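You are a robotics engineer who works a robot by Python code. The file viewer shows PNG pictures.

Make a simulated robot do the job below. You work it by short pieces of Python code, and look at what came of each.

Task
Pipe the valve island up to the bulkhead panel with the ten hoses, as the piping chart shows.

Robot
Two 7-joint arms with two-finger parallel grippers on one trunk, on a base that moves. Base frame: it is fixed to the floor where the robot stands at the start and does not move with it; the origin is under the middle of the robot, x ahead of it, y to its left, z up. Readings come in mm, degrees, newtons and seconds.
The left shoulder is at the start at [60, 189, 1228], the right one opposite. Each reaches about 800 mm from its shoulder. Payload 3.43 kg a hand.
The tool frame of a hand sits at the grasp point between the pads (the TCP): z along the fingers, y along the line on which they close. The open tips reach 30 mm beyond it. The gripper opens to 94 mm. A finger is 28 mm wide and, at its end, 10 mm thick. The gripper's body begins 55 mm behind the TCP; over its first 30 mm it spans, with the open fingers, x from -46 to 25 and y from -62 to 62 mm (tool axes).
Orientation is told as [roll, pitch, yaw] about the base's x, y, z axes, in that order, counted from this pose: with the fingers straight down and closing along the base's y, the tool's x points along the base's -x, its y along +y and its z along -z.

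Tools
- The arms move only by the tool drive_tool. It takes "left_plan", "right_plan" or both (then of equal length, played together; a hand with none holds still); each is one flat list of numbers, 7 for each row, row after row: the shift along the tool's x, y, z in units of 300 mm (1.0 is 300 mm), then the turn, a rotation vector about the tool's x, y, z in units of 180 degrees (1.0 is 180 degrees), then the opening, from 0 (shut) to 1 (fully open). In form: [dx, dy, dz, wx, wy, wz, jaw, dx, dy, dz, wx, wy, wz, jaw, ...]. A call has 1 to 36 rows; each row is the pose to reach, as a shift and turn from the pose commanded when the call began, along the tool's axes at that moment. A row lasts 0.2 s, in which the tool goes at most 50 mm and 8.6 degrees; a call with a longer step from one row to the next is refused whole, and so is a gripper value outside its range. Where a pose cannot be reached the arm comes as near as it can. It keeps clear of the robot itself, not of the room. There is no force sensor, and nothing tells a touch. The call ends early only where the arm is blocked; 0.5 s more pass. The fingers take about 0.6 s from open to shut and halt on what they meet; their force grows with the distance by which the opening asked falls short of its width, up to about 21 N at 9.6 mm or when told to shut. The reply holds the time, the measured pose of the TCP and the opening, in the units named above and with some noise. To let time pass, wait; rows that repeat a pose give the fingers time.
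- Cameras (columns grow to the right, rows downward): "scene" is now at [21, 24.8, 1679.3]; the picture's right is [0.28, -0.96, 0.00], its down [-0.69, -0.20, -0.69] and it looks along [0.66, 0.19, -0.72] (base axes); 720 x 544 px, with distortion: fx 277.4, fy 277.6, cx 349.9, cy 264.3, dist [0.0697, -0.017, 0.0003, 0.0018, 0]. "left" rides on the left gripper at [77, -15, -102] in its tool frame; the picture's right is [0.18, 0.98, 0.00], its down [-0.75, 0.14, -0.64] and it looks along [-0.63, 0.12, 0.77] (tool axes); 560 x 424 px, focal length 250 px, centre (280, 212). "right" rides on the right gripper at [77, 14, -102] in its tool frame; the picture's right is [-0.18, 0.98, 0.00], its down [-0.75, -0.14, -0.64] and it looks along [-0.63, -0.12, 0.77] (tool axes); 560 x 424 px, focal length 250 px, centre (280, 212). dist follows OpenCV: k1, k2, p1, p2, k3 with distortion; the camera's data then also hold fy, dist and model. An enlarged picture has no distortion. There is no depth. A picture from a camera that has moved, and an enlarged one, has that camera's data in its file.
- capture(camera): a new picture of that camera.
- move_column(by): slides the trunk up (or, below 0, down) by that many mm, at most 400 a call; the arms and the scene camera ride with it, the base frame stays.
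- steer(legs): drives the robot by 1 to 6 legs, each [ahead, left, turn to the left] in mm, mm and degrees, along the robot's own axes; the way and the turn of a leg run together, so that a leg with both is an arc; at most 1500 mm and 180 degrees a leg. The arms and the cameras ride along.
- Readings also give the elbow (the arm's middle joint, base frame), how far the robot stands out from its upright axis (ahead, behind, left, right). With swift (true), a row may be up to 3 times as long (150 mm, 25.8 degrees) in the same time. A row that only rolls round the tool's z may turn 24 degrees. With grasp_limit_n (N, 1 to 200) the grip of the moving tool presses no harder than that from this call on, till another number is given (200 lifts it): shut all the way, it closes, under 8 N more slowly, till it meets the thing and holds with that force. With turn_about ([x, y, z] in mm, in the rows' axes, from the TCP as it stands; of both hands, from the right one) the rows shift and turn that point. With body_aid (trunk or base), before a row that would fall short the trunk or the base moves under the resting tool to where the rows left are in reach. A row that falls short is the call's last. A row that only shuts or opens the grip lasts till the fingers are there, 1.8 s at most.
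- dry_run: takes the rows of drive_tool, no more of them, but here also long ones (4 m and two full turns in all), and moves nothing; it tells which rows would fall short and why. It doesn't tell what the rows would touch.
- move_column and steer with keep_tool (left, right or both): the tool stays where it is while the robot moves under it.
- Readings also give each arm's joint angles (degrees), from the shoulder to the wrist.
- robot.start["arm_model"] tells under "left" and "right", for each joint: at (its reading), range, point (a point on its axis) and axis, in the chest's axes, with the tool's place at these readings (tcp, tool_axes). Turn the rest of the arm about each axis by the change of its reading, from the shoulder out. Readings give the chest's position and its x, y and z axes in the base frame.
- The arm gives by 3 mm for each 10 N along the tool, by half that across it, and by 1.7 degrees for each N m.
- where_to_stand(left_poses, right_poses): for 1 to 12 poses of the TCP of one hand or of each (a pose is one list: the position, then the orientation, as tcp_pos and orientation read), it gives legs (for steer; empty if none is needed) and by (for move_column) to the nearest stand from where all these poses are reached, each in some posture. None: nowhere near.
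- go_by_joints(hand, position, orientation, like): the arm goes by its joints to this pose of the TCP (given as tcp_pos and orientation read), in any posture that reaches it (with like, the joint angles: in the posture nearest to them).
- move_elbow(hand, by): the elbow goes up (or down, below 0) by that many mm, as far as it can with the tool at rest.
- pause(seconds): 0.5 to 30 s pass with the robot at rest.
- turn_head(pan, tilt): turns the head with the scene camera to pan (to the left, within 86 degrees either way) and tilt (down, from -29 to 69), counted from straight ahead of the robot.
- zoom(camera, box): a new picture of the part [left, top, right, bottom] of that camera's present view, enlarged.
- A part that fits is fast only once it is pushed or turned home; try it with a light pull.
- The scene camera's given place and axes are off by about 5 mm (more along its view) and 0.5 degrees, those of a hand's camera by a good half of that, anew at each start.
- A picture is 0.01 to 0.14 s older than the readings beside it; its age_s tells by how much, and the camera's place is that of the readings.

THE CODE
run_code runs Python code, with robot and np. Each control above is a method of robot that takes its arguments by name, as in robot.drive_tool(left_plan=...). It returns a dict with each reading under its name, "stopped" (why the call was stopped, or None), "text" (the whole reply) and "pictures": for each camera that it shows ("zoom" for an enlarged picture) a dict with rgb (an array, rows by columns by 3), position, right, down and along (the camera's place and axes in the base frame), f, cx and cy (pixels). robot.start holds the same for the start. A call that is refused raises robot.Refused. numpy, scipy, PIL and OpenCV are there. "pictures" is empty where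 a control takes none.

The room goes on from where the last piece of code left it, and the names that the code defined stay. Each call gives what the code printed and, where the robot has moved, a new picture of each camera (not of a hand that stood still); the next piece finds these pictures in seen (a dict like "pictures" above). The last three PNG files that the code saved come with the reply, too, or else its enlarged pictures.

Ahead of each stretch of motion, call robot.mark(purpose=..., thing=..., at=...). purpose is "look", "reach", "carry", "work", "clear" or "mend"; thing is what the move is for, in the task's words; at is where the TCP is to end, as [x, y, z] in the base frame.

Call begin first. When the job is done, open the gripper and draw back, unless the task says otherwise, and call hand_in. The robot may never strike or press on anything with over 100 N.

Request:
begin()

```text
The code runs in /workdir/runs/start0.
clock: 0.0
left_tcp_pos: [238.9, 499.9, 1020.8]
left_orientation: [-0.1, 0.1, 0.0]
left_width: 94.2
left_joint angles: [60.2, 22.0, 27.6, 103.2, 0.0, 27.2, -60.2]
left_elbow: [159.9, 365.2, 1451.0]
right_tcp_pos: [334.3, -104.7, 1048.7]
right_orientation: [-0.1, 0.0, -0.1]
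right_width: 94.2
right_joint angles: [-16.9, 11.4, 24.5, 122.4, 0.0, 21.8, 16.9]
right_elbow: [206.9, -144.0, 1491.1]
trunk travel left (down, up): [-800.0, 190.0]
robot x, y, heading: [-2.0, -1.1, 0.1]
stands out: [383.0, 230.0, 562.0, 269.0]
chest position: [1.9, 1.7, 1228.9]
chest axes: [[1.0, 0.0, -0.0008], [0.0, 1.0, -0.0012], [0.0008, 0.0012, 1.0]]
head pan, tilt: [16.0, 46.2]
at 0 s; pictures: scene, right, left
```

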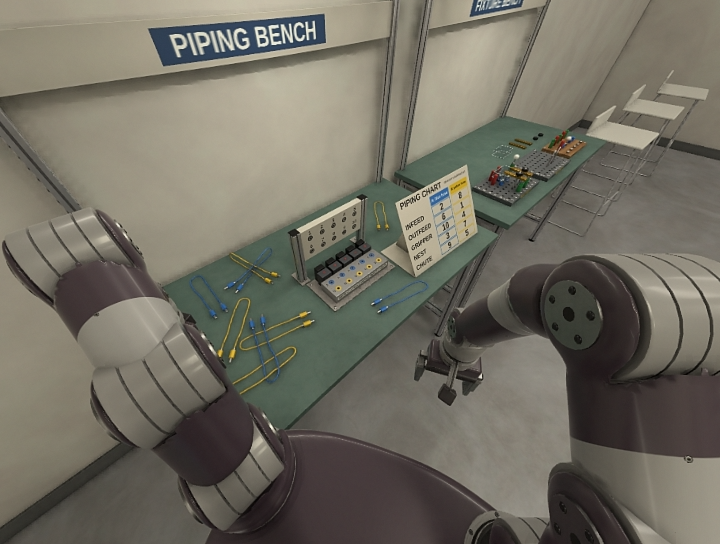

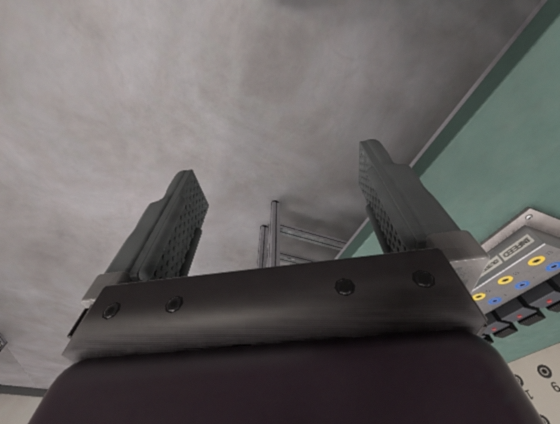

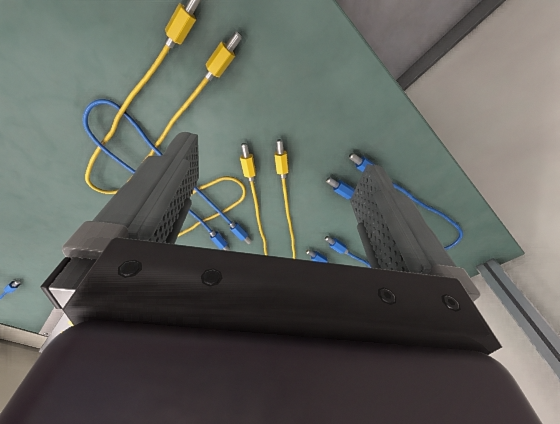

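```python
import json
from PIL import Image
print(robot.start.keys())
print(robot.start['arm_model'])
for k,v in robot.start['pictures'].items():
    print(k,{a:b for a,b in v.items() if a!='rgb'})
def sv(r,name,key='zoom'):
    Image.fromarray(r['pictures'][key]['rgb']).save(name)
z1=robot.zoom(camera='scene',box=[385,160,495,280]); sv(z1,'z1.png')
z2=robot.zoom(camera='scene',box=[280,190,400,310]); sv(z2,'z2.png')
z3=robot.zoom(camera='scene',box=[160,230,330,410]); sv(z3,'z3.png')
print({a:b for a,b in z2['pictures']['zoom'].items() if a!='rgb'}, z2['pictures']['zoom']['rgb'].shape)
print(z2['text'])
```

```text
dict_keys(['stopped', 'text', 'clock', 'left_tcp_pos', 'left_orientation', 'left_width', 'left_joint angles', 'left_elbow', 'right_tcp_pos', 'right_orientation', 'right_width', 'right_joint angles', 'right_elbow', 'trunk travel left (down, up)', 'robot x, y, heading', 'stands out', 'chest position', 'chest axes', 'head pan, tilt', 'pictures', 'arm_model'])
{'left': {'at': [60.16, 21.99, 27.65, 103.17, 0.0, 27.18, -60.17], 'range': [[-129.0, 129.0], [-18.0, 155.0], [-26.0, 95.0], [2.0, 147.0], [-164.0, 164.0], [-115.0, 55.0], [-172.0, 172.0]], 'point': [[59.0, 187.5, -99.3], [59.0, 187.4, 0.7], [88.4, 238.8, 148.0], [159.7, 363.1, 224.6], [194.8, 424.2, 163.5], [236.7, 497.3, 0.0], [236.8, 497.4, -70.0]], 'axis': [[-0.0008, -0.0012, 1.0], [-0.8674, 0.4975, -0.0001], [-0.8674, 0.4975, -0.0001], [-0.8674, 0.4975, -0.0001], [-0.2281, -0.3974, 0.8888], [-0.8674, 0.4975, -0.0001], [-0.0009, -0.0013, 1.0]], 'slides': [False, False, False, False, False, False, False], 'tcp': [236.9, 497.6, -205.0], 'tool_axes': [[-1.0, 0.0001, -0.0009], [0.0, 1.0, 0.0013], [0.0009, 0.0013, -1.0]]}, 'right': {'at': [-16.89, 11.37, 24.51, 122.35, -0.01, 21.78, 16.89], 'range': [[-129.0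, 129.0], [-18.0, 155.0], [-26.0, 95.0], [2.0, 147.0], [-164.0, 164.0], [-115.0, 55.0], [-172.0, 172.0]], 'point': [[59.0, -190.2, -99.8], [59.0, -190.3, 0.2], [88.8, -181.4, 155.9], [204.6, -146.3, 264.4], [266.2, -127.5, 196.9], [331.6, -107.5, 26.2], [331.7, -107.4, -43.8]], 'axis': [[0.0008, 0.0012, -1.0], [-0.2905, 0.9569, 0.0009], [-0.2905, 0.9569, 0.0009], [-0.2905, 0.9569, 0.0009], [0.3558, 0.1089, -0.9282], [-0.2906, 0.9568, 0.0008], [0.0009, 0.0011, -1.0]], 'slides': [False, False, False, False, False, False, False], 'tcp': [331.8, -107.3, -178.8], 'tool_axes': [[-1.0, -0.0001, -0.0009], [-0.0001, 1.0, 0.0011], [0.0009, 0.0011, -1.0]]}}
scene {'position': array([  21. ,   24.8, 1679.3]), 'right': array([ 2.759e-01, -9.612e-01,  9.000e-04]), 'down': array([-0.6942, -0.1999, -0.6914]), 'along': array([ 0.6648,  0.1901, -0.7224]), 'f': 277.4, 'cx': 349.9, 'cy': 264.3, 'fy': 277.6, 'dist': array([ 0.0697, -0.017 ,  0.0003,  0.0018,  0.    ]), 'model': 'radial', 'age_s': 0.096}
right {'position': array([ 256.1,  -90.5, 1151.1]), 'right': array([ 1.829e-01,  9.831e-01, -4.000e-04]), 'down': array([ 0.7543, -0.1401,  0.6414]), 'along': array([ 0.6306, -0.1176, -0.7672]), 'f': 250.1, 'cx': 280.0, 'cy': 212.0, 'age_s': 0.084}
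left {'position': array([ 160.2,  487.4, 1122.8]), 'right': array([-0.1856,  0.9826, -0.001 ]), 'down': array([0.7539, 0.143 , 0.6412]), 'along': array([ 0.6303,  0.1182, -0.7673]), 'f': 250.1, 'cx': 280.0, 'cy': 212.0, 'age_s': 0.064}
{'position': array([  21. ,   24.8, 1679.3]), 'right': array([ 2.759e-01, -9.612e-01,  9.000e-04]), 'down': array([-0.6942, -0.1999, -0.6914]), 'along': array([ 0.6648,  0.1901, -0.7224]), 'f': 1268.4, 'cx': 405.0, 'cy': 337.9, 'age_s': 0.096} (546, 720, 3)
4.57 times; it has an f, cx and cy of its own
at 0 s; pictures: z1.png, z2.png, z3.png
```

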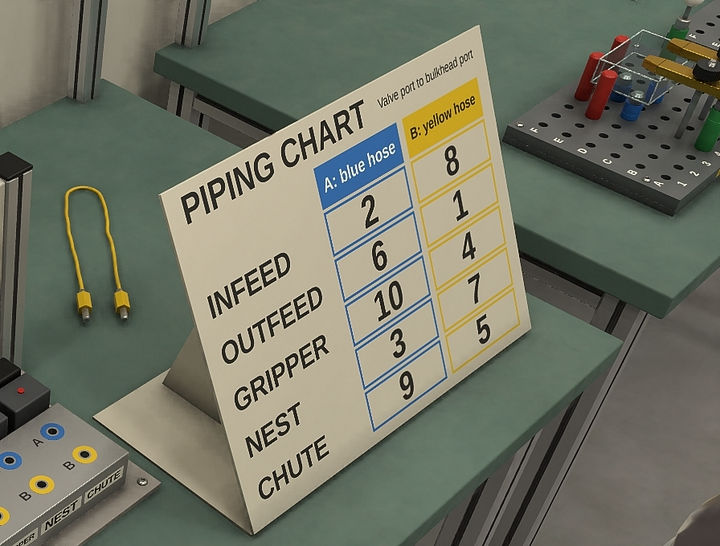

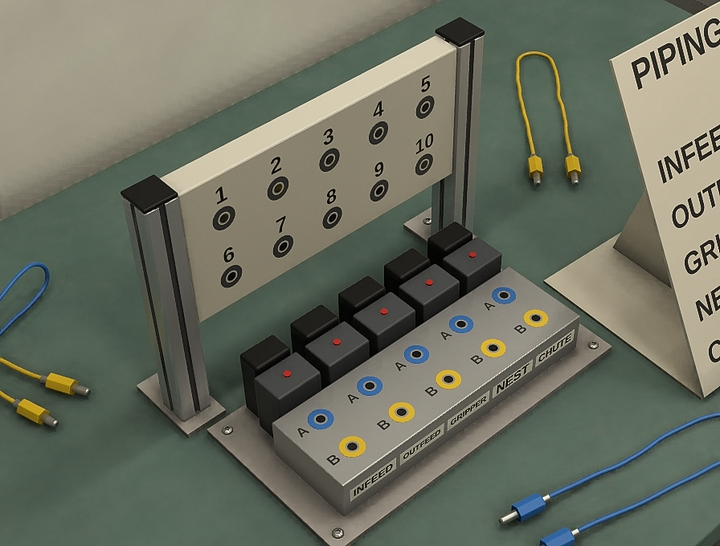

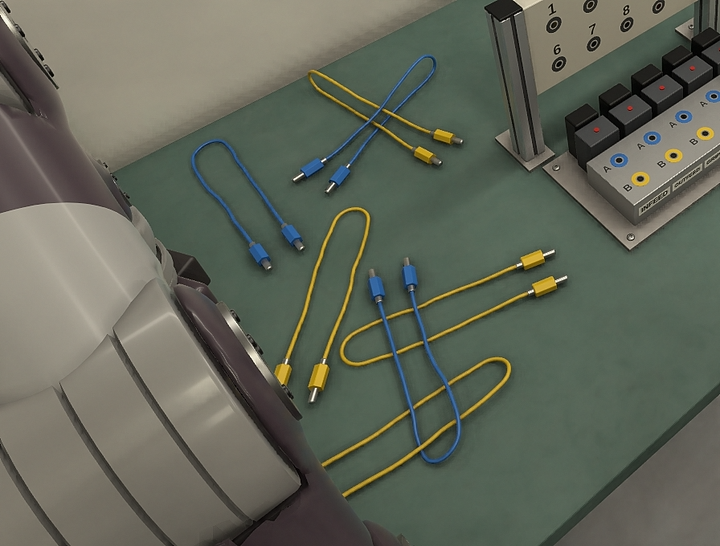

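```python
import cv2
def Z(cam,box,name=None):
    r=robot.zoom(camera=cam,box=box); p=r['pictures']['zoom']
    if name: Image.fromarray(p['rgb']).save(name)
    return p
def ray(p,u,v):
    if 'dist' in p and p.get('dist') is not None:
        K=np.array([[p['f'],0,p['cx']],[0,p.get('fy',p['f']),p['cy']],[0,0,1]])
        x,y=cv2.undistortPoints(np.array([[[u,v]]],float),K,np.array(p['dist']))[0,0]
    else:
        x=(u-p['cx'])/p['f']; y=(v-p['cy'])/p['f']
    d=x*np.array(p['right'])+y*np.array(p['down'])+np.array(p['along'])
    return np.array(p['position'],float), d/np.linalg.norm(d)
def onz(p,u,v,z):
    o,d=ray(p,u,v); return o+d*(z-o[2])/d[2]
def tri(*rays):
    A=np.zeros((3,3));b=np.zeros(3)
    for o,d in rays:
        M=np.eye(3)-np.outer(d,d);A+=M;b+=M@o
    X=np.linalg.solve(A,b)
    return X,[round(float(np.linalg.norm(np.cross(X-o,d))),2) for o,d in rays]
def proj(p,X):
    X=np.array(X,float)-np.array(p['position'])
    x=X@np.array(p['right']);y=X@np.array(p['down']);z=X@np.array(p['along'])
    x=x/z;y=y/z
    if 'dist' in p and p.get('dist') is not None:
        k1,k2,p1,p2,k3=p['dist'];r2=x*x+y*y;c=1+k1*r2+k2*r2*r2+k3*r2**3
        x,y=x*c+2*p1*x*y+p2*(r2+2*x*x), y*c+p1*(r2+2*y*y)+2*p2*x*y
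        return np.array([x*p['f']+p['cx'],y*p.get('fy',p['f'])+p['cy']])
    return np.array([x*p['f']+p['cx'],y*p['f']+p['cy']])
np.set_printoptions(precision=2,suppress=True,linewidth=160)
s_z2=z2['pictures']['zoom']; s_z3=z3['pictures']['zoom']; s_z1=z1['pictures']['zoom']
a1=Z('left',[130,0,310,130],'z1.png')
a2=Z('left',[190,120,400,280],'z2.png')
a3=Z('right',[440,190,560,424],'z3.png')
```

```text
at 0 s; pictures: z1.png, z2.png, z3.png
```

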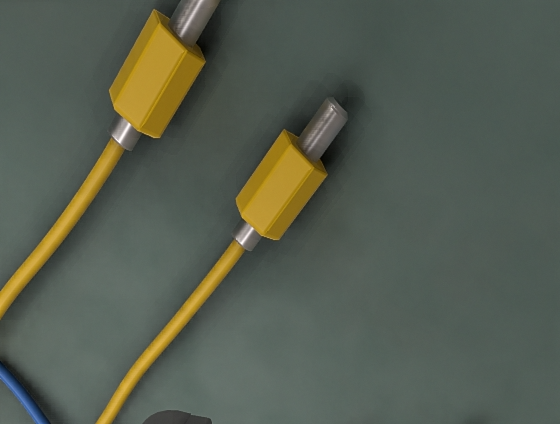

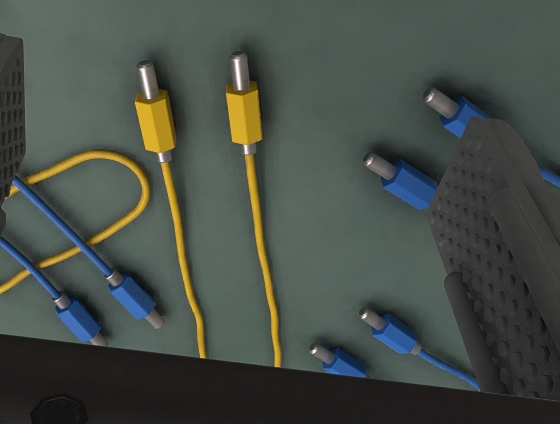

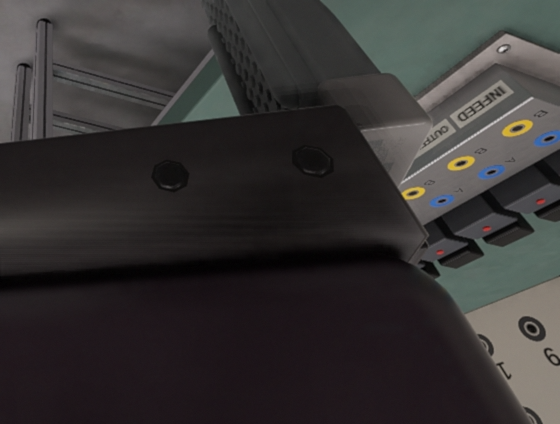

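```python
print(tri(ray(s_z3,313,402),ray(a2,145,63)))
print(tri(ray(s_z3,373,270),ray(a2,160,325)))
print(tri(ray(s_z3,269,268),ray(a2,368,160)))
print(tri(ray(s_z3,303,250),ray(a2,430,95)))
print(tri(ray(s_z3,327,193),ray(a2,315,350)))
print(tri(ray(s_z3,294,181),ray(a2,364,315)))
print('B1',tri(ray(s_z2,352,446),ray(a3,517,128)))
print('B2',tri(ray(s_z2,401,412),ray(a3,461,163)))
print('A1',tri(ray(s_z2,320,419),ray(a3,548,139)))
print('A2',tri(ray(s_z2,369,385),ray(a3,492,171)))
print('P6',tri(ray(s_z2,231,276),ray(a3,532,328)))
print('screw',tri(ray(s_z2,338,533),ray(a3,504,48)))
```

```text
(array([280.64, 470.46, 868.79]), [1.16, 1.16])
(array([433.14, 492.57, 868.59]), [1.76, 1.76])
(array([378.35, 605.56, 828.66]), [40.3, 40.3])
(array([364.2 , 594.48, 844.98]), [74.43, 74.43])
(array([539.32, 627.38, 798.09]), [19.44, 19.44])
(array([540.27, 677.5 , 775.62]), [38.1, 38.1])
B1 (array([611.22, 232.81, 909.92]), [4.89, 4.89])
B2 (array([653.62, 205.06, 911.3 ]), [4.87, 4.87])
A1 (array([631.22, 265.33, 909.71]), [5.57, 5.57])
A2 (array([674.49, 238.59, 910.22]), [4.39, 4.39])
P6 (array([725.8 , 297.03, 999.05]), [74.39, 74.39])
screw (array([557.1 , 228.57, 869.89]), [4.92, 4.92])
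at 0 s; pictures: none, as the robot has not moved
```

```python
for n,(u,v) in {'1':(223,217),'2':(278,188),'6':(231,276),'7':(283,246),'8':(332,217),'9':(379,189)}.items():
    print(n,tri(ray(s_z2,u,v),ray(a3,532,328)))
a4=Z('right',[490,340,560,424],'z1.png')
b1=Z('scene',[295,200,365,260],'z2.png')
b2=Z('scene',[315,240,390,305],'z3.png')
print({a:b for a,b in a3.items() if a!='rgb'})
```

```text
1 (array([813.7 , 347.01, 974.95]), [69.32, 69.32])
2 (array([856.48, 341.58, 967.55]), [42.28, 42.28])
6 (array([725.8 , 297.03, 999.05]), [74.39, 74.39])
7 (array([767.55, 294.62, 990.15]), [50.51, 50.51])
8 (array([797.86, 286.03, 988.73]), [26.94, 26.94])
9 (array([816.14, 271.72, 994.33]), [3.9, 3.9])
{'position': array([ 256.1,  -90.5, 1151.1]), 'right': array([ 0.18,  0.98, -0.  ]), 'down': array([ 0.75, -0.14,  0.64]), 'along': array([ 0.63, -0.12, -0.77]), 'f': 453.2, 'cx': 52.6, 'cy': 39.9, 'age_s': 0.084}
at 0 s; pictures: z1.png, z2.png, z3.png
```

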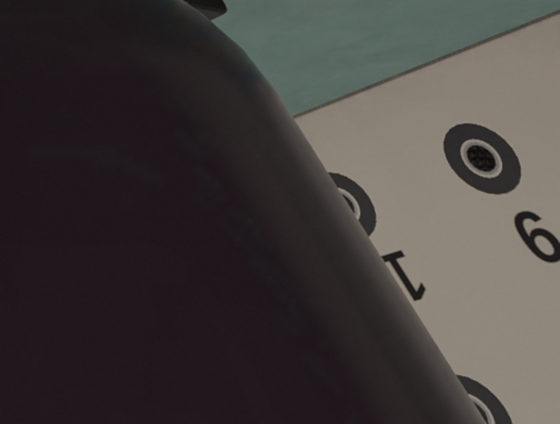

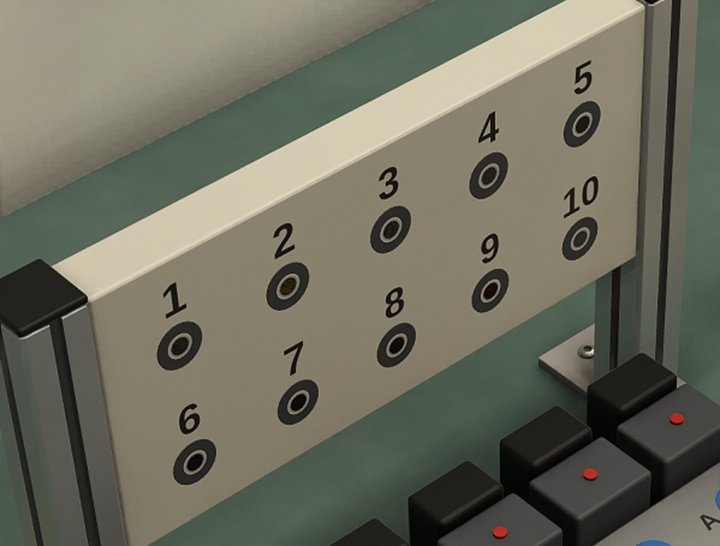

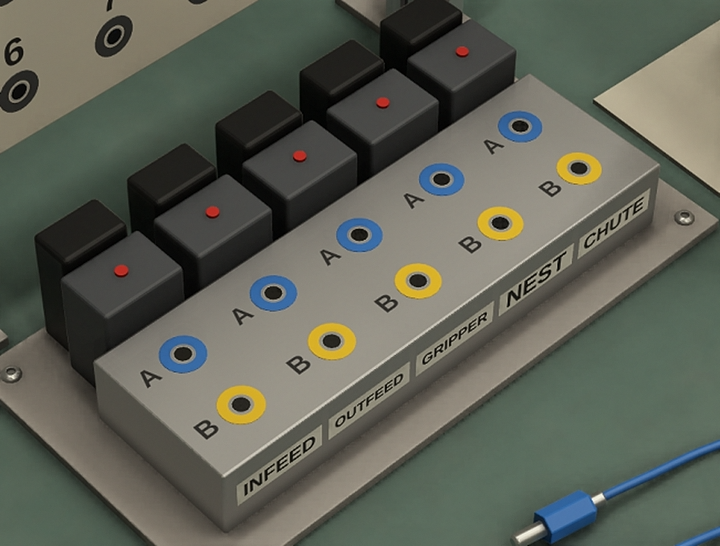

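```python
def projN(p,X):
    X=X-np.array(p['position'])
    z=X@np.array(p['along']);x=X@np.array(p['right'])/z;y=X@np.array(p['down'])/z
    if p.get('dist') is not None:
        k1,k2,p1,p2,k3=p['dist'];r2=x*x+y*y;c=1+k1*r2+k2*r2*r2+k3*r2**3
        x,y=x*c+2*p1*x*y+p2*(r2+2*x*x), y*c+p1*(r2+2*y*y)+2*p2*x*y
    return x*p['f']+p['cx'],y*p.get('fy',p['f'])+p['cy'],z
ZT=860
pts=[onz(b2,*uv,910) for uv in [(241,404),(332,341),(418,281),(500,223),(579,168),(183,354),(274,292),(359,235),(441,179),(520,126)]]
for q in pts: print(q)
d=pts[4]-pts[0]+pts[9]-pts[5]; ang=np.arctan2(d[1],d[0]); print(np.degrees(ang), np.linalg.norm(d)/8)
U=np.array([np.cos(ang),np.sin(ang),0]);V=np.array([-np.sin(ang),np.cos(ang),0]);W=np.array([0,0,1.])
O=pts[2].copy();O[2]=0
def B2W(u,v,z): return O+u*U+v*V+z*W
def W2B(X): X=np.array(X)-O; return np.array([X@U,X@V,X[2]])
def ortho(pics,u0,u1,v0,v1,z,s,grid=50):
    uu,vv=np.meshgrid(np.arange(u0,u1,1/s),np.arange(v1,v0,-1/s))
    X=O+uu[...,None]*U+vv[...,None]*V+z*W
    out=np.zeros(uu.shape+(3,),np.uint8);best=np.full(uu.shape,-1e9)
    for p in pics:
        x,y,zz=projN(p,X);h,w=p['rgb'].shape[:2]
        m=np.minimum(np.minimum(x,w-1-x),np.minimum(y,h-1-y));m[zz<=0]=-1
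        im=cv2.remap(p['rgb'],x.astype(np.float32),y.astype(np.float32),cv2.INTER_LINEAR)
        k=(m>0)&(m>best);out[k]=im[k];best[k]=m[k]
    if grid:
        ov=out.copy()
        for u in range(int(np.ceil(u0/grid))*grid,int(u1),grid):
            cv2.line(ov,(int((u-u0)*s),0),(int((u-u0)*s),out.shape[0]),(255,255,255),1)
        for v in range(int(np.ceil(v0/grid))*grid,int(v1),grid):
            cv2.line(ov,(0,int((v1-v)*s)),(out.shape[1],int((v1-v)*s)),(255,255,255),1)
        out=cv2.addWeighted(out,0.8,ov,0.2,0)
        for u in range(int(np.ceil(u0/grid))*grid,int(u1),grid):
            cv2.putText(out,str(u),(int((u-u0)*s)+2,12),0,0.38,(255,255,0),1)
        for v in range(int(np.ceil(v0/grid))*grid,int(v1),grid):
            cv2.putText(out,str(v),(2,int((v1-v)*s)-2),0,0.38,(255,255,0),1)
    return out
tiles=[]
for x in range(130,500,100):
    for y in range(170,440,75):
        tiles.append(Z('scene',[x,y,x+120,y+90]))
tiles0=tiles
Image.fromarray(ortho(tiles,-850,550,-300,550,864,1.1)).save('z1.png')
Image.fromarray(ortho([robot.start['pictures']['left']],-850,-150,-300,550,864,1.1)).save('z2.png')
print(W2B([-2,-1,0]))
```

```text
[605.65 234.53 910.  ]
[649.71 207.33 910.  ]
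[693.64 180.44 910.  ]
[738.01 153.68 910.  ]
[782.23 126.57 910.  ]
[624.96 266.83 910.  ]
[669.81 239.72 910.  ]
[713.2  213.02 910.  ]
[757.64 186.22 910.  ]
[801.82 159.06 910.  ]
-31.39875175861506 51.75943466393837
[-499.25 -517.29    0.  ]
at 0 s; pictures: z1.png, z2.png
```

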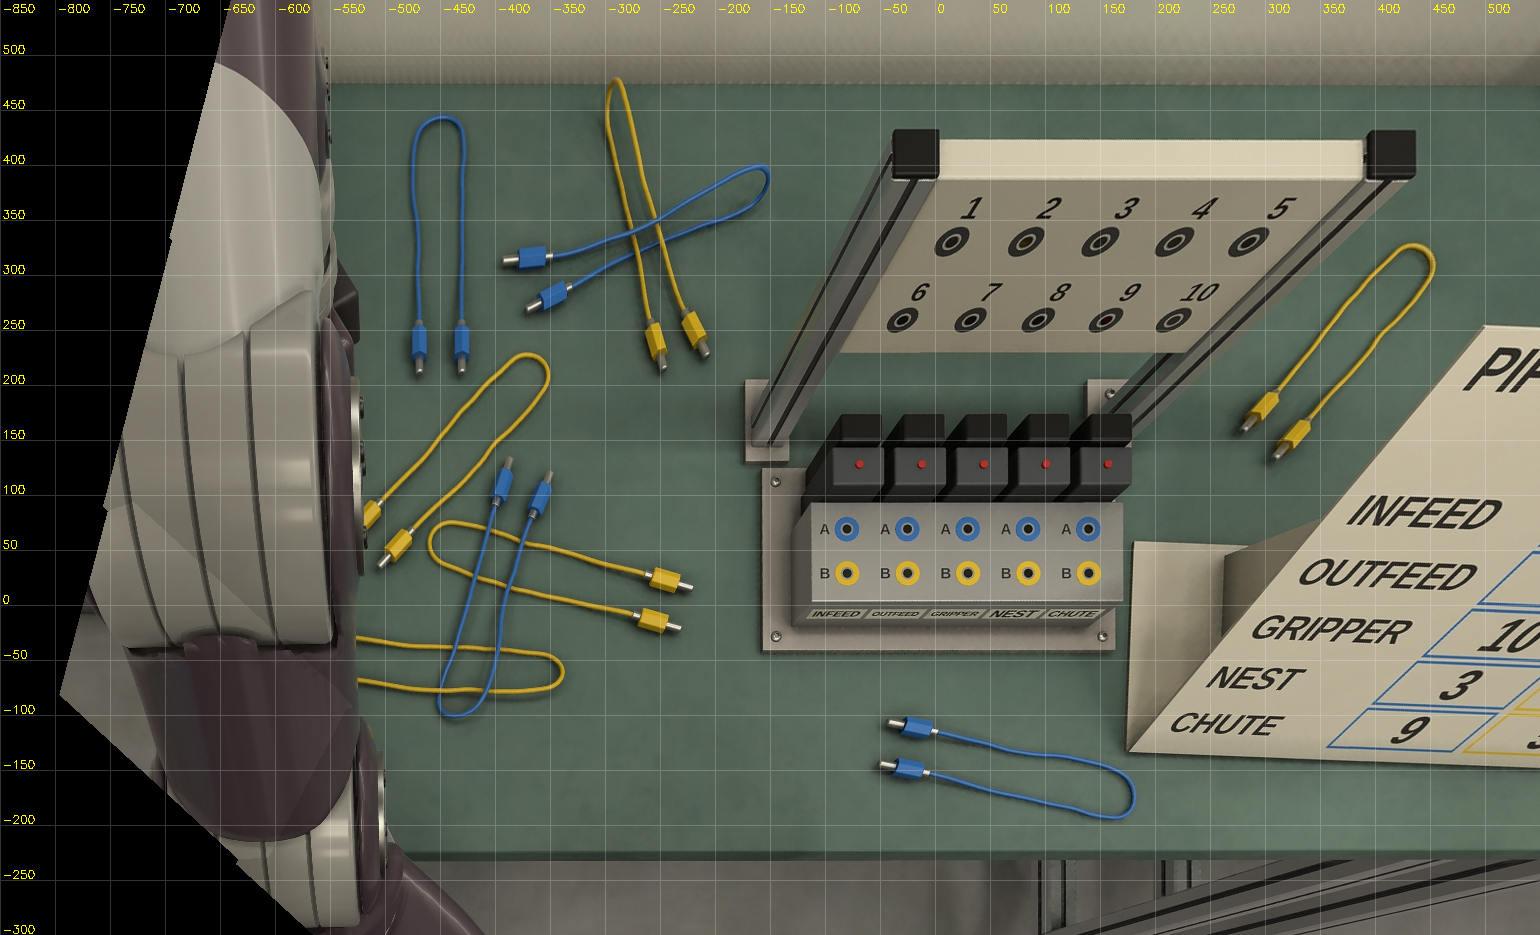

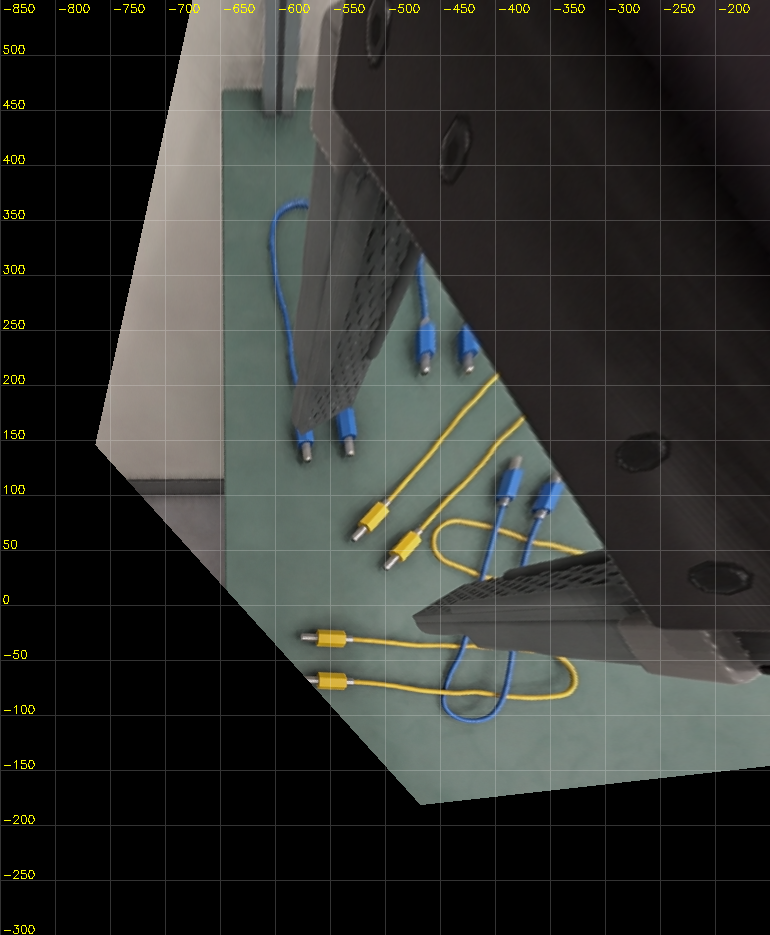

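```python
c1=Z('scene',[215,240,290,300],'z1.png')
c2=Z('scene',[280,230,520,460],'z2.png')
c3=Z('right',[100,130,240,290],'z3.png')
```

```text
at 0 s; pictures: z1.png, z2.png, z3.png
```

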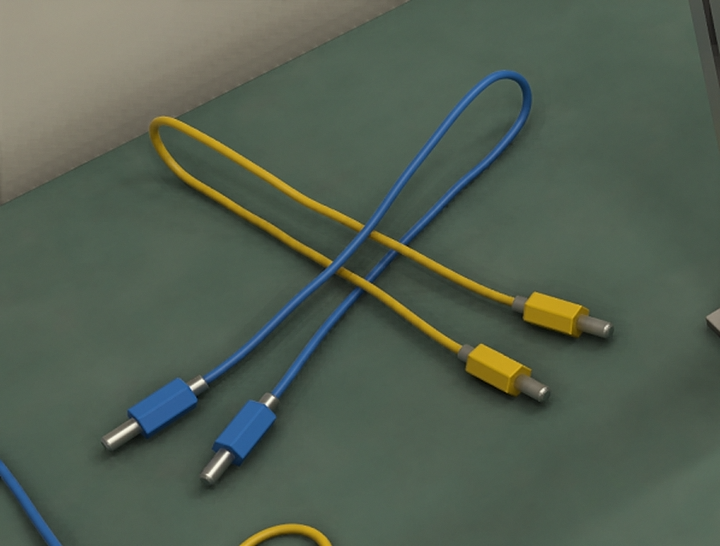

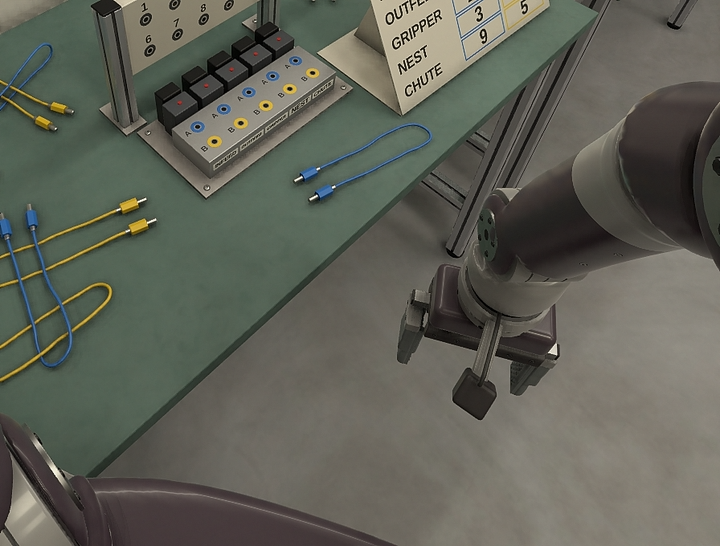

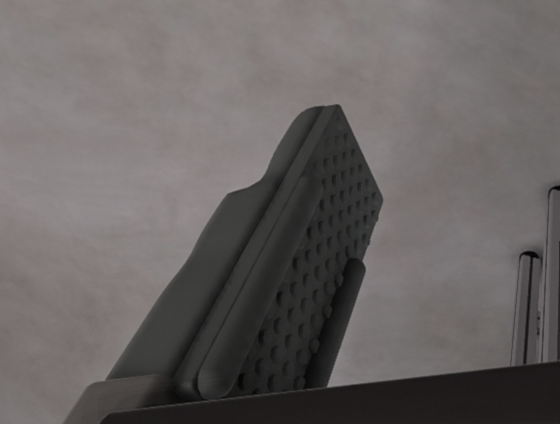

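```python
from scipy.spatial.transform import Rotation as Rot
R0=np.diag([-1.,1,-1])
def o2R(o): return Rot.from_euler('xyz',o,degrees=True).as_matrix()@R0
def R2o(R): return Rot.from_matrix(R@R0.T).as_euler('xyz',degrees=True)
st=robot.start
def pose(h,r=None):
    r=r or st
    return np.array(r[h+'_tcp_pos'],float),o2R(r[h+'_orientation'])
P,R=pose('right')
def on_plane(p,u,v,X0,n):
    o,d=ray(p,u,v); return o+d*((X0-o)@n)/(d@n)
for uv in [(339,105),(383,200),(370,240),(320,178),(360,262),(220,398),(325,385),(322,107)]:
    X=on_plane(c3,*uv,P-47*R[:,1],R[:,1]); print(uv,R.T@(X-P))
for h in ['left','right']:
    P,R=pose(h);c=st['pictures'][h]
    print(h,R.T@(c['position']-P),R.T@c['right'],R.T@c['down'],R.T@c['along'])
# plug size from left cam
for uv in [(338,103),(310,150),(257,220),(244,240),(284,130),(327,175),(236,200),(278,238),(327,98),(348,114)]:
    print(uv,W2B(onz(a1,*uv,867)))
```

```text
(339, 105) [ 16.92 -47.    19.85]
(383, 200) [ -8.87 -47.    19.68]
(370, 240) [ -9.2  -47.     5.97]
(320, 178) [ 12.61 -47.    -0.2 ]
(360, 262) [ -8.42 -47.    -1.8 ]
(220, 398) [ 11.42 -47.   -48.9 ]
(325, 385) [-10.73 -47.   -31.  ]
(322, 107) [ 20.64 -47.    12.82]
left [  78.88  -12.68 -101.84] [ 0.19  0.98 -0.  ] [-0.75  0.14 -0.64] [-0.63  0.12  0.77]
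right [  78.22   13.88 -102.42] [-0.18  0.98 -0.  ] [-0.75 -0.14 -0.64] [-0.63 -0.12  0.77]
(338, 103) [-577.63  -28.79  867.  ]
(310, 150) [-563.8   -28.26  867.  ]
(257, 220) [-539.23  -29.85  867.  ]
(244, 240) [-532.17  -29.87  867.  ]
(284, 130) [-562.85  -36.18  867.  ]
(327, 175) [-562.1  -21.3  867. ]
(236, 200) [-539.55  -37.08  867.  ]
(278, 238) [-539.35  -22.71  867.  ]
(327, 98) [-576.55  -31.62  867.  ]
(348, 114) [-577.47  -25.35  867.  ]
at 0 s; pictures: none, as the robot has not moved
```

```python
for i in range(6):
    r=robot.capture(camera='left')
    c=r['pictures']['left']
    print({k:v for k,v in r.items() if k not in('pictures','text')} if i==0 else '', c['position'],np.round(c['along']*1e4),r.get('left_tcp_pos'),r.get('left_orientation'),r.get('left_joint angles'),r.get('clock'))
print(r['text'])
print([m for m in dir(robot) if not m.startswith('_')])
```

```text
{'stopped': None, 'taken': ''} [ 160.2  487.4 1122.8] [ 6303.  1182. -7673.] None None None None
 [ 160.2  487.4 1122.8] [ 6303.  1182. -7673.] None None None None
 [ 160.2  487.4 1122.8] [ 6303.  1182. -7673.] None None None None
 [ 160.2  487.4 1122.8] [ 6303.  1182. -7673.] None None None None
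 [ 160.2  487.4 1122.8] [ 6303.  1182. -7673.] None None None None
 [ 160.2  487.4 1122.8] [ 6303.  1182. -7673.] None None None None
taken
['Refused', 'start']
at 0 s; pictures: none, as the robot has not moved
```

```python
AM=robot.start['arm_model']
def fk(h,q,full=False):
    m=AM[h];Rc=np.eye(3);t=np.zeros(3);pts=[];axs=[]
    for i in range(7):
        a=np.array(m['axis'][i]);a=a/np.linalg.norm(a);p=np.array(m['point'][i])
        pts.append(Rc@p+t);axs.append(Rc@a)
        Ri=Rot.from_rotvec(a*np.radians(q[i]-m['at'][i])).as_matrix()
        t=t+Rc@(p-Ri@p);Rc=Rc@Ri
    P=Rc@np.array(m['tcp'])+t;Rt=Rc@np.array(m['tool_axes']).T
    return (P,Rt,np.array(pts),np.array(axs)) if full else (P,Rt)
def ik(h,P,R,q0,it=80,margin=3):
    q=np.array(q0,float);rg=np.array(AM[h]['range'])
    for k in range(it):
        p,r,pts,axs=fk(h,q,True)
        e=np.r_[P-p,200*Rot.from_matrix(R@r.T).as_rotvec()]
        if np.linalg.norm(e)<0.2: break
        J=np.vstack([np.cross(axs,p-pts).T,200*axs.T])
        free=np.ones(7,bool)
        for _ in range(3):
            Jf=J*free
            dq=np.degrees(Jf.T@np.linalg.solve(Jf@Jf.T+100*np.eye(6),e))
            bad=((q<=rg[:,0]+margin+1e-6)&(dq<0))|((q>=rg[:,1]-margin-1e-6)&(dq>0))
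            if not (bad&free).any(): break
            free&=~bad
        dq*=min(1,15/max(1e-9,np.abs(dq).max()))
        q=np.clip(q+dq,rg[:,0]+margin,rg[:,1]-margin)
    return q,float(np.linalg.norm(e))
def toolR(d,hdir,alpha):
    # d: plug axis (to tip); hdir: side of the plug on which the hand is; alpha: signed angle
    d=np.array(d,float);d/=np.linalg.norm(d);hd=np.array(hdir,float);hd-=d*(hd@d);hd/=np.linalg.norm(hd)
    a=np.radians(abs(alpha));z=np.cos(a)*d-np.sin(a)*hd;x=np.sign(alpha)*(np.sin(a)*d+np.cos(a)*hd)
    return np.column_stack([x,np.cross(z,x),z])
def bdir(deg): return np.cos(np.radians(deg))*U+np.sin(np.radians(deg))*V
def P6(P,R): return [float(x) for x in np.r_[P,R2o(R)]]
for v in [100,200,300,400,450]:
    Rr=toolR(bdir(270),W,60)
    r=robot.where_to_stand(left_poses=[P6(B2W(-250,v,890),Rr)])
    print(v,r['text'])
    if r.get('legs'): print(r['legs'])
print(r.keys())
```

```text
100 legs: [[150.0, 75.0, 0.0]]
by: 0.0
[[150.0, 75.0, 0.0]]
200 legs: [[300.0, 75.0, 0.0]]
by: 0.0
[[300.0, 75.0, 0.0]]
300 legs: None
by: None
400 legs: None
by: None
450 legs: None
by: None
dict_keys(['stopped', 'text', 'legs', 'by', 'pictures'])
at 0 s; pictures: scene
```

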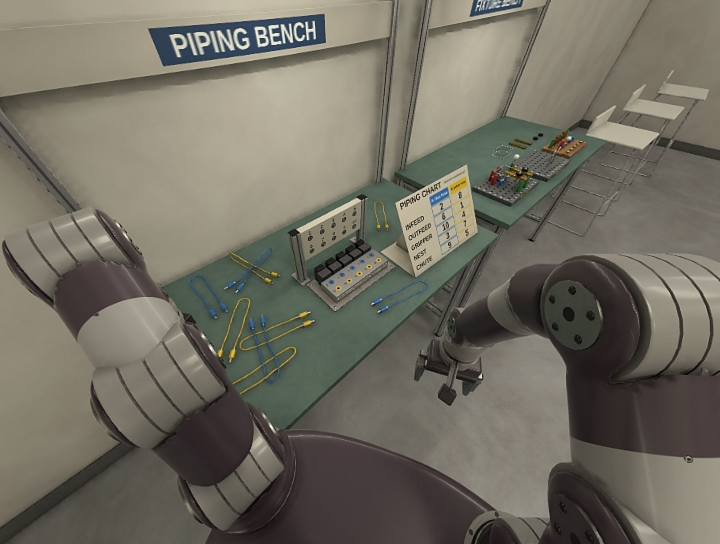

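```python
def stand(l=None,r=None):
    kw={}
    if l: kw['left_poses']=l
    if r: kw['right_poses']=r
    x=robot.where_to_stand(**kw)
    if x['legs'] is None: return None
    p=np.zeros(2);th=0
    for a,b,t in x['legs']:
        p+=np.array([[np.cos(th),-np.sin(th)],[np.sin(th),np.cos(th)]])@np.array([a,b]);th+=np.radians(t)
    return x['legs'],x['by'],W2B([p[0],p[1],0])[:2],round(np.degrees(th-ang),1)
for v in [220,240,260,280]:
    print(v,stand([P6(B2W(-250,v,890),toolR(bdir(270),W,60))]))
for v in [200,300,400,500,600,700]:
    print('fw',v,stand([P6(B2W(-250,v,890),toolR(bdir(90),W,60))]))
for v in [-1200,-1500,-1900]:
    print('free',v,stand([P6(B2W(-250,v,890),toolR(bdir(270),W,60))]))
```

```text
220 ([[300.0, 75.0, 0.0]], 0.0, array([-281.07, -295.08]), np.float64(31.4))
240 ([[300.0, 75.0, 0.0]], 0.0, array([-281.07, -295.08]), np.float64(31.4))
260 ([[375.0, 75.0, 0.0], [0.0, 0.0, 15.0]], 0.0, array([-217.05, -256.01]), np.float64(46.4))
280 ([[450.0, 75.0, 0.0], [0.0, 0.0, 30.0]], 0.0, array([-153.03, -216.93]), np.float64(61.4))
fw 200 ([[75.0, 0.0, 0.0]], 0.0, array([-434.05, -476.32]), np.float64(31.4))
fw 300 ([[150.0, 75.0, 0.0]], 0.0, array([-409.1 , -373.23]), np.float64(31.4))
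fw 400 ([[225.0, 75.0, 0.0]], -100.0, array([-345.09, -334.16]), np.float64(31.4))
fw 500 ([[375.0, 75.0, 0.0], [0.0, 0.0, 15.0]], -100.0, array([-217.05, -256.01]), np.float64(46.4))
fw 600 None
fw 700 None
free -1200 ([[-75.0, -375.0, 0.0]], -300.0, array([-366.71, -874.56]), np.float64(31.4))
free -1500 ([[-225.0, -675.0, 0.0]], -300.0, array([ -338.44, -1208.77]), np.float64(31.4))
free -1900 ([[-675.0, -975.0, 0.0]], -100.0, array([ -566.25, -1699.29]), np.float64(31.4))
at 0 s; pictures: scene
```

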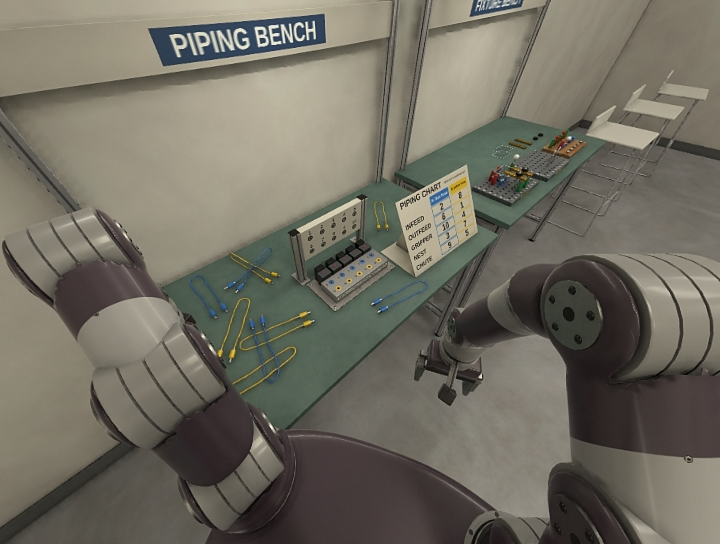

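```python
print(W2B([816.14,271.72,994.33]))
for Vp in [145,150,155]:
    print('Vp',Vp)
    X0=B2W(0,Vp,0)
    for n,uv in {'1':(180,346),'2':(288,286),'3':(391,230),'4':(489,176),'5':(582,124),'6':(195,462),'7':(298,402),'8':(396,345),'9':(490,291),'10':(580,239),'topL':(97,299),'topR':(640,8),'botR':(634,268)}.items():
        print('  ',n,W2B(on_plane(b1,*uv,X0,V)))
for uv in [(187,434),(226,408),(137,386),(178,421),(210,406),(160,405)]:
    print(uv,W2B(onz(s_z2,*uv,865)))
d1=Z('scene',[405,320,495,410],'z1.png')
```

```text
[ 57.   141.74 994.33]
Vp 145
   1 [-100.52  145.   1049.18]
   2 [ -48.35  145.   1049.31]
   3 [   3.9   145.   1048.83]
   4 [  56.13  145.   1048.72]
   5 [ 108.1   145.   1048.99]
   6 [-100.79  145.    988.98]
   7 [-48.67 145.   989.02]
   8 [  3.33 145.   989.01]
   9 [ 55.57 145.   988.63]
   10 [107.94 145.   988.42]
   topL [-132.56  145.   1090.23]
   topR [ 140.06  145.   1091.22]
   botR [141.85 145.   953.68]
Vp 150
   1 [ -97.39  150.   1044.17]
   2 [ -44.81  150.   1044.29]
   3 [   7.86  150.   1043.82]
   4 [  60.5  150.  1043.7]
   5 [ 112.88  150.   1043.98]
   6 [-97.67 150.   983.49]
   7 [-45.14 150.   983.52]
   8 [  7.28 150.   983.51]
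   9 [ 59.93 150.   983.13]
   10 [112.73 150.   982.92]
   topL [-129.7   150.   1085.54]
   topR [ 145.1   150.   1086.54]
   botR [146.9  150.   947.91]
Vp 155
   1 [ -94.27  155.   1039.15]
   2 [ -41.27  155.   1039.28]
   3 [  11.81  155.   1038.8 ]
   4 [  64.87  155.   1038.68]
   5 [ 117.67  155.   1038.96]
   6 [-94.55 155.   977.99]
   7 [-41.6  155.   978.03]
   8 [ 11.23 155.   978.02]
   9 [ 64.3  155.   977.64]
   10 [117.51 155.   977.42]
   topL [-126.83  155.   1080.86]
   topR [ 150.14  155.   1081.86]
   botR [151.95 155.   942.13]
(187, 434) [-172.71  131.    865.  ]
(226, 408) [-131.78  131.87  865.  ]
(137, 386) [-173.    203.35  865.  ]
(178, 421) [-169.99  147.54  865.  ]
(210, 406) [-140.4  142.8  865. ]
(160, 405) [-170.88  172.28  865.  ]
at 0 s; pictures: z1.png
```

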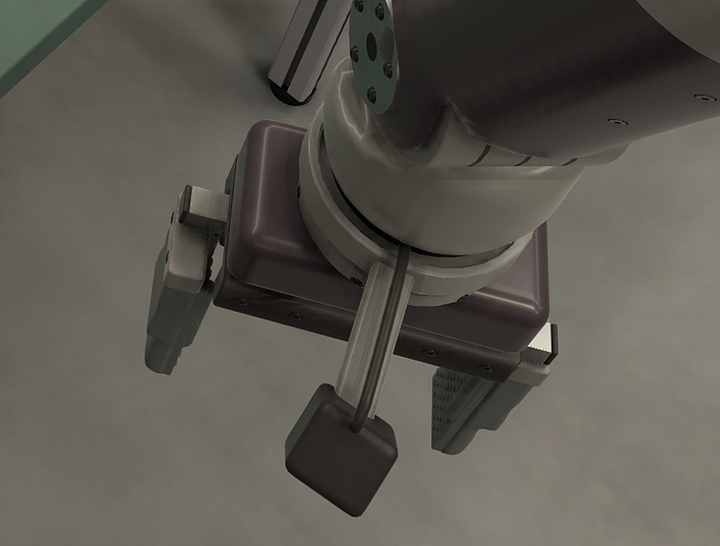

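```python
import time
def Rz(a): return Rot.from_euler('z',a,degrees=True).as_matrix()
def to_chest(stance,P,R):
    uc,vc,hd,cz=stance
    Rc=Rz(hd+np.degrees(ang));C=B2W(uc,vc,cz)
    return Rc.T@(P-C),Rc.T@R
def wrist_ok(h,P,R):
    # analytic-ish scan: returns best (margin,q)
    m=AM[h];rg=np.array(m['range']);sh=np.array(m['point'][1]);Wp=P-205*R[:,2]
    d=Wp-sh;az=np.degrees(np.arctan2(d[1],d[0]));r=np.hypot(d[0],d[1]);dz=d[2]
    s=1 if h=='left' else -1
    q1=s*az;best=(-999,None)
    L1,L2,L3=158.8,162.6,272.5
    for q2 in np.arange(-16,153,4.):
        a=np.radians(q2);rr=r-L1*np.sin(a);zz=dz-L1*np.cos(a);D=np.hypot(rr,zz)
        c=(D*D-L2*L2-L3*L3)/(2*L2*L3)
        if abs(c)>1: continue
        q4=np.arccos(c);b=np.arctan2(rr,zz)-np.arctan2(L3*np.sin(q4),L2+L3*np.cos(q4))
        q3=np.degrees(b)-q2;q4=np.degrees(q4)
        q3=(q3+180)%360-180
        mm=min(129-abs(q1),q2+18,155-q2,q3+26,95-q3,q4-2,147-q4)
        if mm<best[0]: continue
        # wrist
        tot=np.radians(q2+q3+q4);er=np.array([np.cos(np.radians(az)),np.sin(np.radians(az)),0]);ey=np.cross(W,er)
        f=np.sin(tot)*er+np.cos(tot)*W;ex=np.cross(ey,f)
        M=np.column_stack([ex,ey,f]).T@R
        e=Rot.from_matrix(M).as_euler('ZYZ',degrees=True)
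        for a5,a6,a7 in [(e[0],e[1],e[2]),(e[0]+180,-e[1],e[2]+180)]:
            a5=(a5+180)%360-180;a7=(a7+180)%360-180
            m2=min(mm,164-abs(a5),55-a6,a6+115,172-abs(a7))
            if m2>best[0]: best=(m2,np.array([q1,q2,q3,q4,-s*a5,a6,-s*a7]))
    return best
import warnings;warnings.filterwarnings('ignore')
for h in ['left','right']:
    q=np.array([30,30,30,70,40,30,50.]);P,R=fk(h,q);mm,q2=wrist_ok(h,P,R);print(mm,q2,fk(h,q2)[0]-P,np.degrees(Rot.from_matrix(fk(h,q2)[1]@R.T).magnitude()))
def gp(X,d,hd,al):
    R=toolR(d,hd,al);return X-25*R[:,2],R
HO={'H1':(-18,-110,170),'H3':(-245,23,-13),'H4':(-358,100,72),'H5':(-548,-30,178),'H6':(-488,53,228),'H7':(-430,240,270),'H8':(-348,282,207),'H9':(-253,237,283),'H10':(-535,165,272)}
def evalst(S,verbose=False):
    res={}
    for k,(u,v,a) in HO.items():
        res[k]=[wrist_ok('left',*to_chest(S,*gp(B2W(u,v,867),bdir(a),W,al)))[0] for al in (77,-77)]
    for c in (-104,104):
        res['lo%d'%c]=[wrist_ok('left',*to_chest(S,*gp(B2W(c,125,994),V,W,77)))[0]]
        res['up%d'%c]=[wrist_ok('left',*to_chest(S,*gp(B2W(c,125,1054),V,W,al)))[0] for al in (77,-77)]
    for c in (-104,0,104):
        res['is%d'%c]=[wrist_ok('right',*to_chest(S,*gp(B2W(c,0,925),-W,bdir(270+ps),-77)))[0] for ps in (-15,0,15)]
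    return res
for S in [(-230,-380,45,1229),(-230,-380,45,1130),(-250,-340,45,1180),(-200,-380,60,1180),(-280,-340,31,1180)]:
    print(S,{k:[int(x) for x in v] for k,v in evalst(S).items()})
```

```text
22.99574912301567 [29.99 48.    4.45 74.89 37.26 32.   53.18] [32.52 18.84 -0.42] 0.07724508641376455
22.930327938295108 [30.01 48.    4.58 74.79 37.41 32.07 53.09] [ 32.57 -18.59  -0.88] 0.08120278815874261
(-230, -380, 45, 1229) {'H1': [28, 9], 'H3': [42, 48], 'H4': [30, 49], 'H5': [30, 38], 'H6': [37, 29], 'H7': [-2, -2], 'H8': [2, 2], 'H9': [0, 0], 'H10': [6, 6], 'lo-104': [35], 'up-104': [26, 26], 'lo104': [6], 'up104': [0, 0], 'is-104': [0, -5, -4], 'is0': [-4, -5, 0], 'is104': [-6, 1, 9]}
(-230, -380, 45, 1130) {'H1': [17, 9], 'H3': [37, 33], 'H4': [38, 38], 'H5': [38, 38], 'H6': [27, 27], 'H7': [-9, -9], 'H8': [-2, -2], 'H9': [-6, -6], 'H10': [-1, -1], 'lo-104': [19], 'up-104': [7, 7], 'lo104': [-3], 'up104': [-4, -4], 'is-104': [3, -4, -3], 'is0': [-3, -4, 3], 'is104': [-5, 2, 12]}
(-250, -340, 45, 1180) {'H1': [20, 5], 'H3': [40, 40], 'H4': [26, 42], 'H5': [26, 34], 'H6': [38, 33], 'H7': [3, 0], 'H8': [7, 7], 'H9': [5, 5], 'H10': [11, 10], 'lo-104': [28], 'up-104': [17, 17], 'lo104': [0], 'up104': [-3, -3], 'is-104': [2, -4, 0], 'is0': [-3, -1, 1], 'is104': [-4, 0, 8]}
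(-200, -380, 60, 1180) {'H1': [20, 12], 'H3': [40, 43], 'H4': [49, 50], 'H5': [44, 46], 'H6': [29, 28], 'H7': [-12, -12], 'H8': [-3, -3], 'H9': [-9, -9], 'H10': [-1, -1], 'lo-104': [24], 'up-104': [14, 14], 'lo104': [-3], 'up104': [-4, -4], 'is-104': [1, 0, -6], 'is0': [2, -7, 3], 'is104': [-7, 1, 0]}
(-280, -340, 31, 1180) {'H1': [23, 3], 'H3': [36, 36], 'H4': [22, 40], 'H5': [14, 14], 'H6': [39, 39], 'H7': [6, 2], 'H8': [10, 10], 'H9': [9, 8], 'H10': [13, 12], 'lo-104': [31], 'up-104': [19, 19], 'lo104': [4], 'up104': [-2, -2], 'is-104': [-3, -6, -1], 'is0': [-7, 0, 6], 'is104': [0, 10, 18]}
at 0 s; pictures: none, as the robot has not moved
```

```python
def wrist_ok(h,P,R,all_=False):
    m=AM[h];sh=np.array(m['point'][1]);Wp=P-205*R[:,2]
    d=Wp-sh;az=np.degrees(np.arctan2(d[1],d[0]));r=np.hypot(d[0],d[1]);dz=d[2]
    s=1 if h=='left' else -1
    q1=s*az;best=(-999,None);sols=[]
    L1,L2,L3=158.8,162.5,272.7
    er=np.array([np.cos(np.radians(az)),np.sin(np.radians(az)),0]);ey=np.cross(W,er)
    for q2 in np.arange(-16,153,3.):
        a=np.radians(q2);rr=r-L1*np.sin(a);zz=dz-L1*np.cos(a);D=np.hypot(rr,zz)
        c=(D*D-L2*L2-L3*L3)/(2*L2*L3)
        if abs(c)>1: continue
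        q4=np.arccos(c);b=np.arctan2(rr,zz)-np.arctan2(L3*np.sin(q4),L2+L3*np.cos(q4))
        q3=np.degrees(b)-q2-12.25;q4=np.degrees(q4)+19.65
        q3=(q3+180)%360-180
        mm=min(129-abs(q1),q2+18,155-q2,q3+26,95-q3,q4-20,147-q4)
        if mm<best[0] and not all_: continue
        tot=np.radians(q2+q3+q4)
        f=np.sin(tot)*er+np.cos(tot)*W;ex=np.cross(ey,f)
        M=np.column_stack([ex,ey,f]).T@R
        e=Rot.from_matrix(M).as_euler('ZYZ',degrees=True)
        for a5,a6,a7 in [(e[0],e[1],e[2]),(e[0]+180,-e[1],e[2]+180)]:
            a5=(a5+180)%360-180;a7=(a7+180)%360-180
            m2=min(mm,164-abs(a5),55-a6,a6+115,172-abs(a7))
            q=np.array([q1,q2,q3,q4,-s*a5,a6,s*a7*SG7])
            sols.append((m2,q))
            if m2>best[0]: best=(m2,q)
    return sols if all_ else best
SG7=-1
for h in ['left','right']:
    q=np.array([30,30,30,70,40,30,50.]);P,R=fk(h,q);mm,q2=wrist_ok(h,P,R);print(mm,q2,fk(h,q2)[0]-P,np.degrees(Rot.from_matrix(fk(h,q2)[1]@R.T).magnitude()))
for S in [(-230,-380,45,1229),(-230,-380,45,1300),(-250,-340,45,1260),(-200,-380,60,1260),(-280,-340,31,1260),(-260,-400,45,1260)]:
    print(S,{k:[int(x) for x in v] for k,v in evalst(S).items()})
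```

```text
28.841835936911878 [  29.99   41.      6.31   86.57 -135.16  -27.06 -135.53] [-0.09 -0.01  0.08] 0.08340690159052802
28.983304166511402 [  30.01   41.      6.45   86.45 -135.02  -27.15 -135.6 ] [-0.03  0.28 -0.29] 0.08759001865107822
(-230, -380, 45, 1229) {'H1': [34, 9], 'H3': [40, 40], 'H4': [26, 44], 'H5': [26, 38], 'H6': [40, 39], 'H7': [4, 1], 'H8': [9, 9], 'H9': [8, 7], 'H10': [13, 10], 'lo-104': [39], 'up-104': [31, 31], 'lo104': [13], 'up104': [6, 6], 'is-104': [1, -3, -2], 'is0': [-2, -3, 1], 'is104': [-6, -1, 7]}
(-230, -380, 45, 1300) {'H1': [37, 7], 'H3': [44, 47], 'H4': [17, 48], 'H5': [19, 38], 'H6': [42, 51], 'H7': [5, 1], 'H8': [10, 10], 'H9': [10, 7], 'H10': [15, 10], 'lo-104': [45], 'up-104': [40, 40], 'lo104': [19], 'up104': [14, 14], 'is-104': [1, -3, -2], 'is0': [-2, -3, 1], 'is104': [-6, 0, 4]}
(-250, -340, 45, 1260) {'H1': [33, 4], 'H3': [38, 38], 'H4': [10, 40], 'H5': [18, 34], 'H6': [43, 47], 'H7': [16, 0], 'H8': [18, 18], 'H9': [17, 8], 'H10': [24, 10], 'lo-104': [41], 'up-104': [35, 35], 'lo104': [16], 'up104': [10, 10], 'is-104': [7, -3, 3], 'is0': [-2, 1, 7], 'is104': [-2, 3, 7]}
(-200, -380, 60, 1260) {'H1': [32, 11], 'H3': [41, 47], 'H4': [26, 48], 'H5': [28, 45], 'H6': [39, 35], 'H7': [-2, -2], 'H8': [1, 1], 'H9': [1, 1], 'H10': [9, 8], 'lo-104': [40], 'up-104': [33, 33], 'lo104': [11], 'up104': [5, 5], 'is-104': [7, 4, -5], 'is0': [6, -7, 7], 'is104': [-7, 4, 7]}
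(-280, -340, 31, 1260) {'H1': [36, 2], 'H3': [36, 36], 'H4': [14, 38], 'H5': [14, 14], 'H6': [42, 42], 'H7': [18, 2], 'H8': [22, 22], 'H9': [21, 8], 'H10': [25, 12], 'lo-104': [38], 'up-104': [32, 32], 'lo104': [20], 'up104': [13, 13], 'is-104': [0, -5, 1], 'is0': [-7, 0, 4], 'is104': [-3, 2, 10]}
(-260, -400, 45, 1260) {'H1': [30, 10], 'H3': [41, 46], 'H4': [21, 47], 'H5': [24, 42], 'H6': [41, 40], 'H7': [1, 0], 'H8': [3, 3], 'H9': [3, 3], 'H10': [13, 7], 'lo-104': [39], 'up-104': [32, 32], 'lo104': [8], 'up104': [2, 2], 'is-104': [0, -6, -1], 'is0': [-5, -3, 0], 'is104': [-4, 0, 9]}
at 0 s; pictures: none, as the robot has not moved
```

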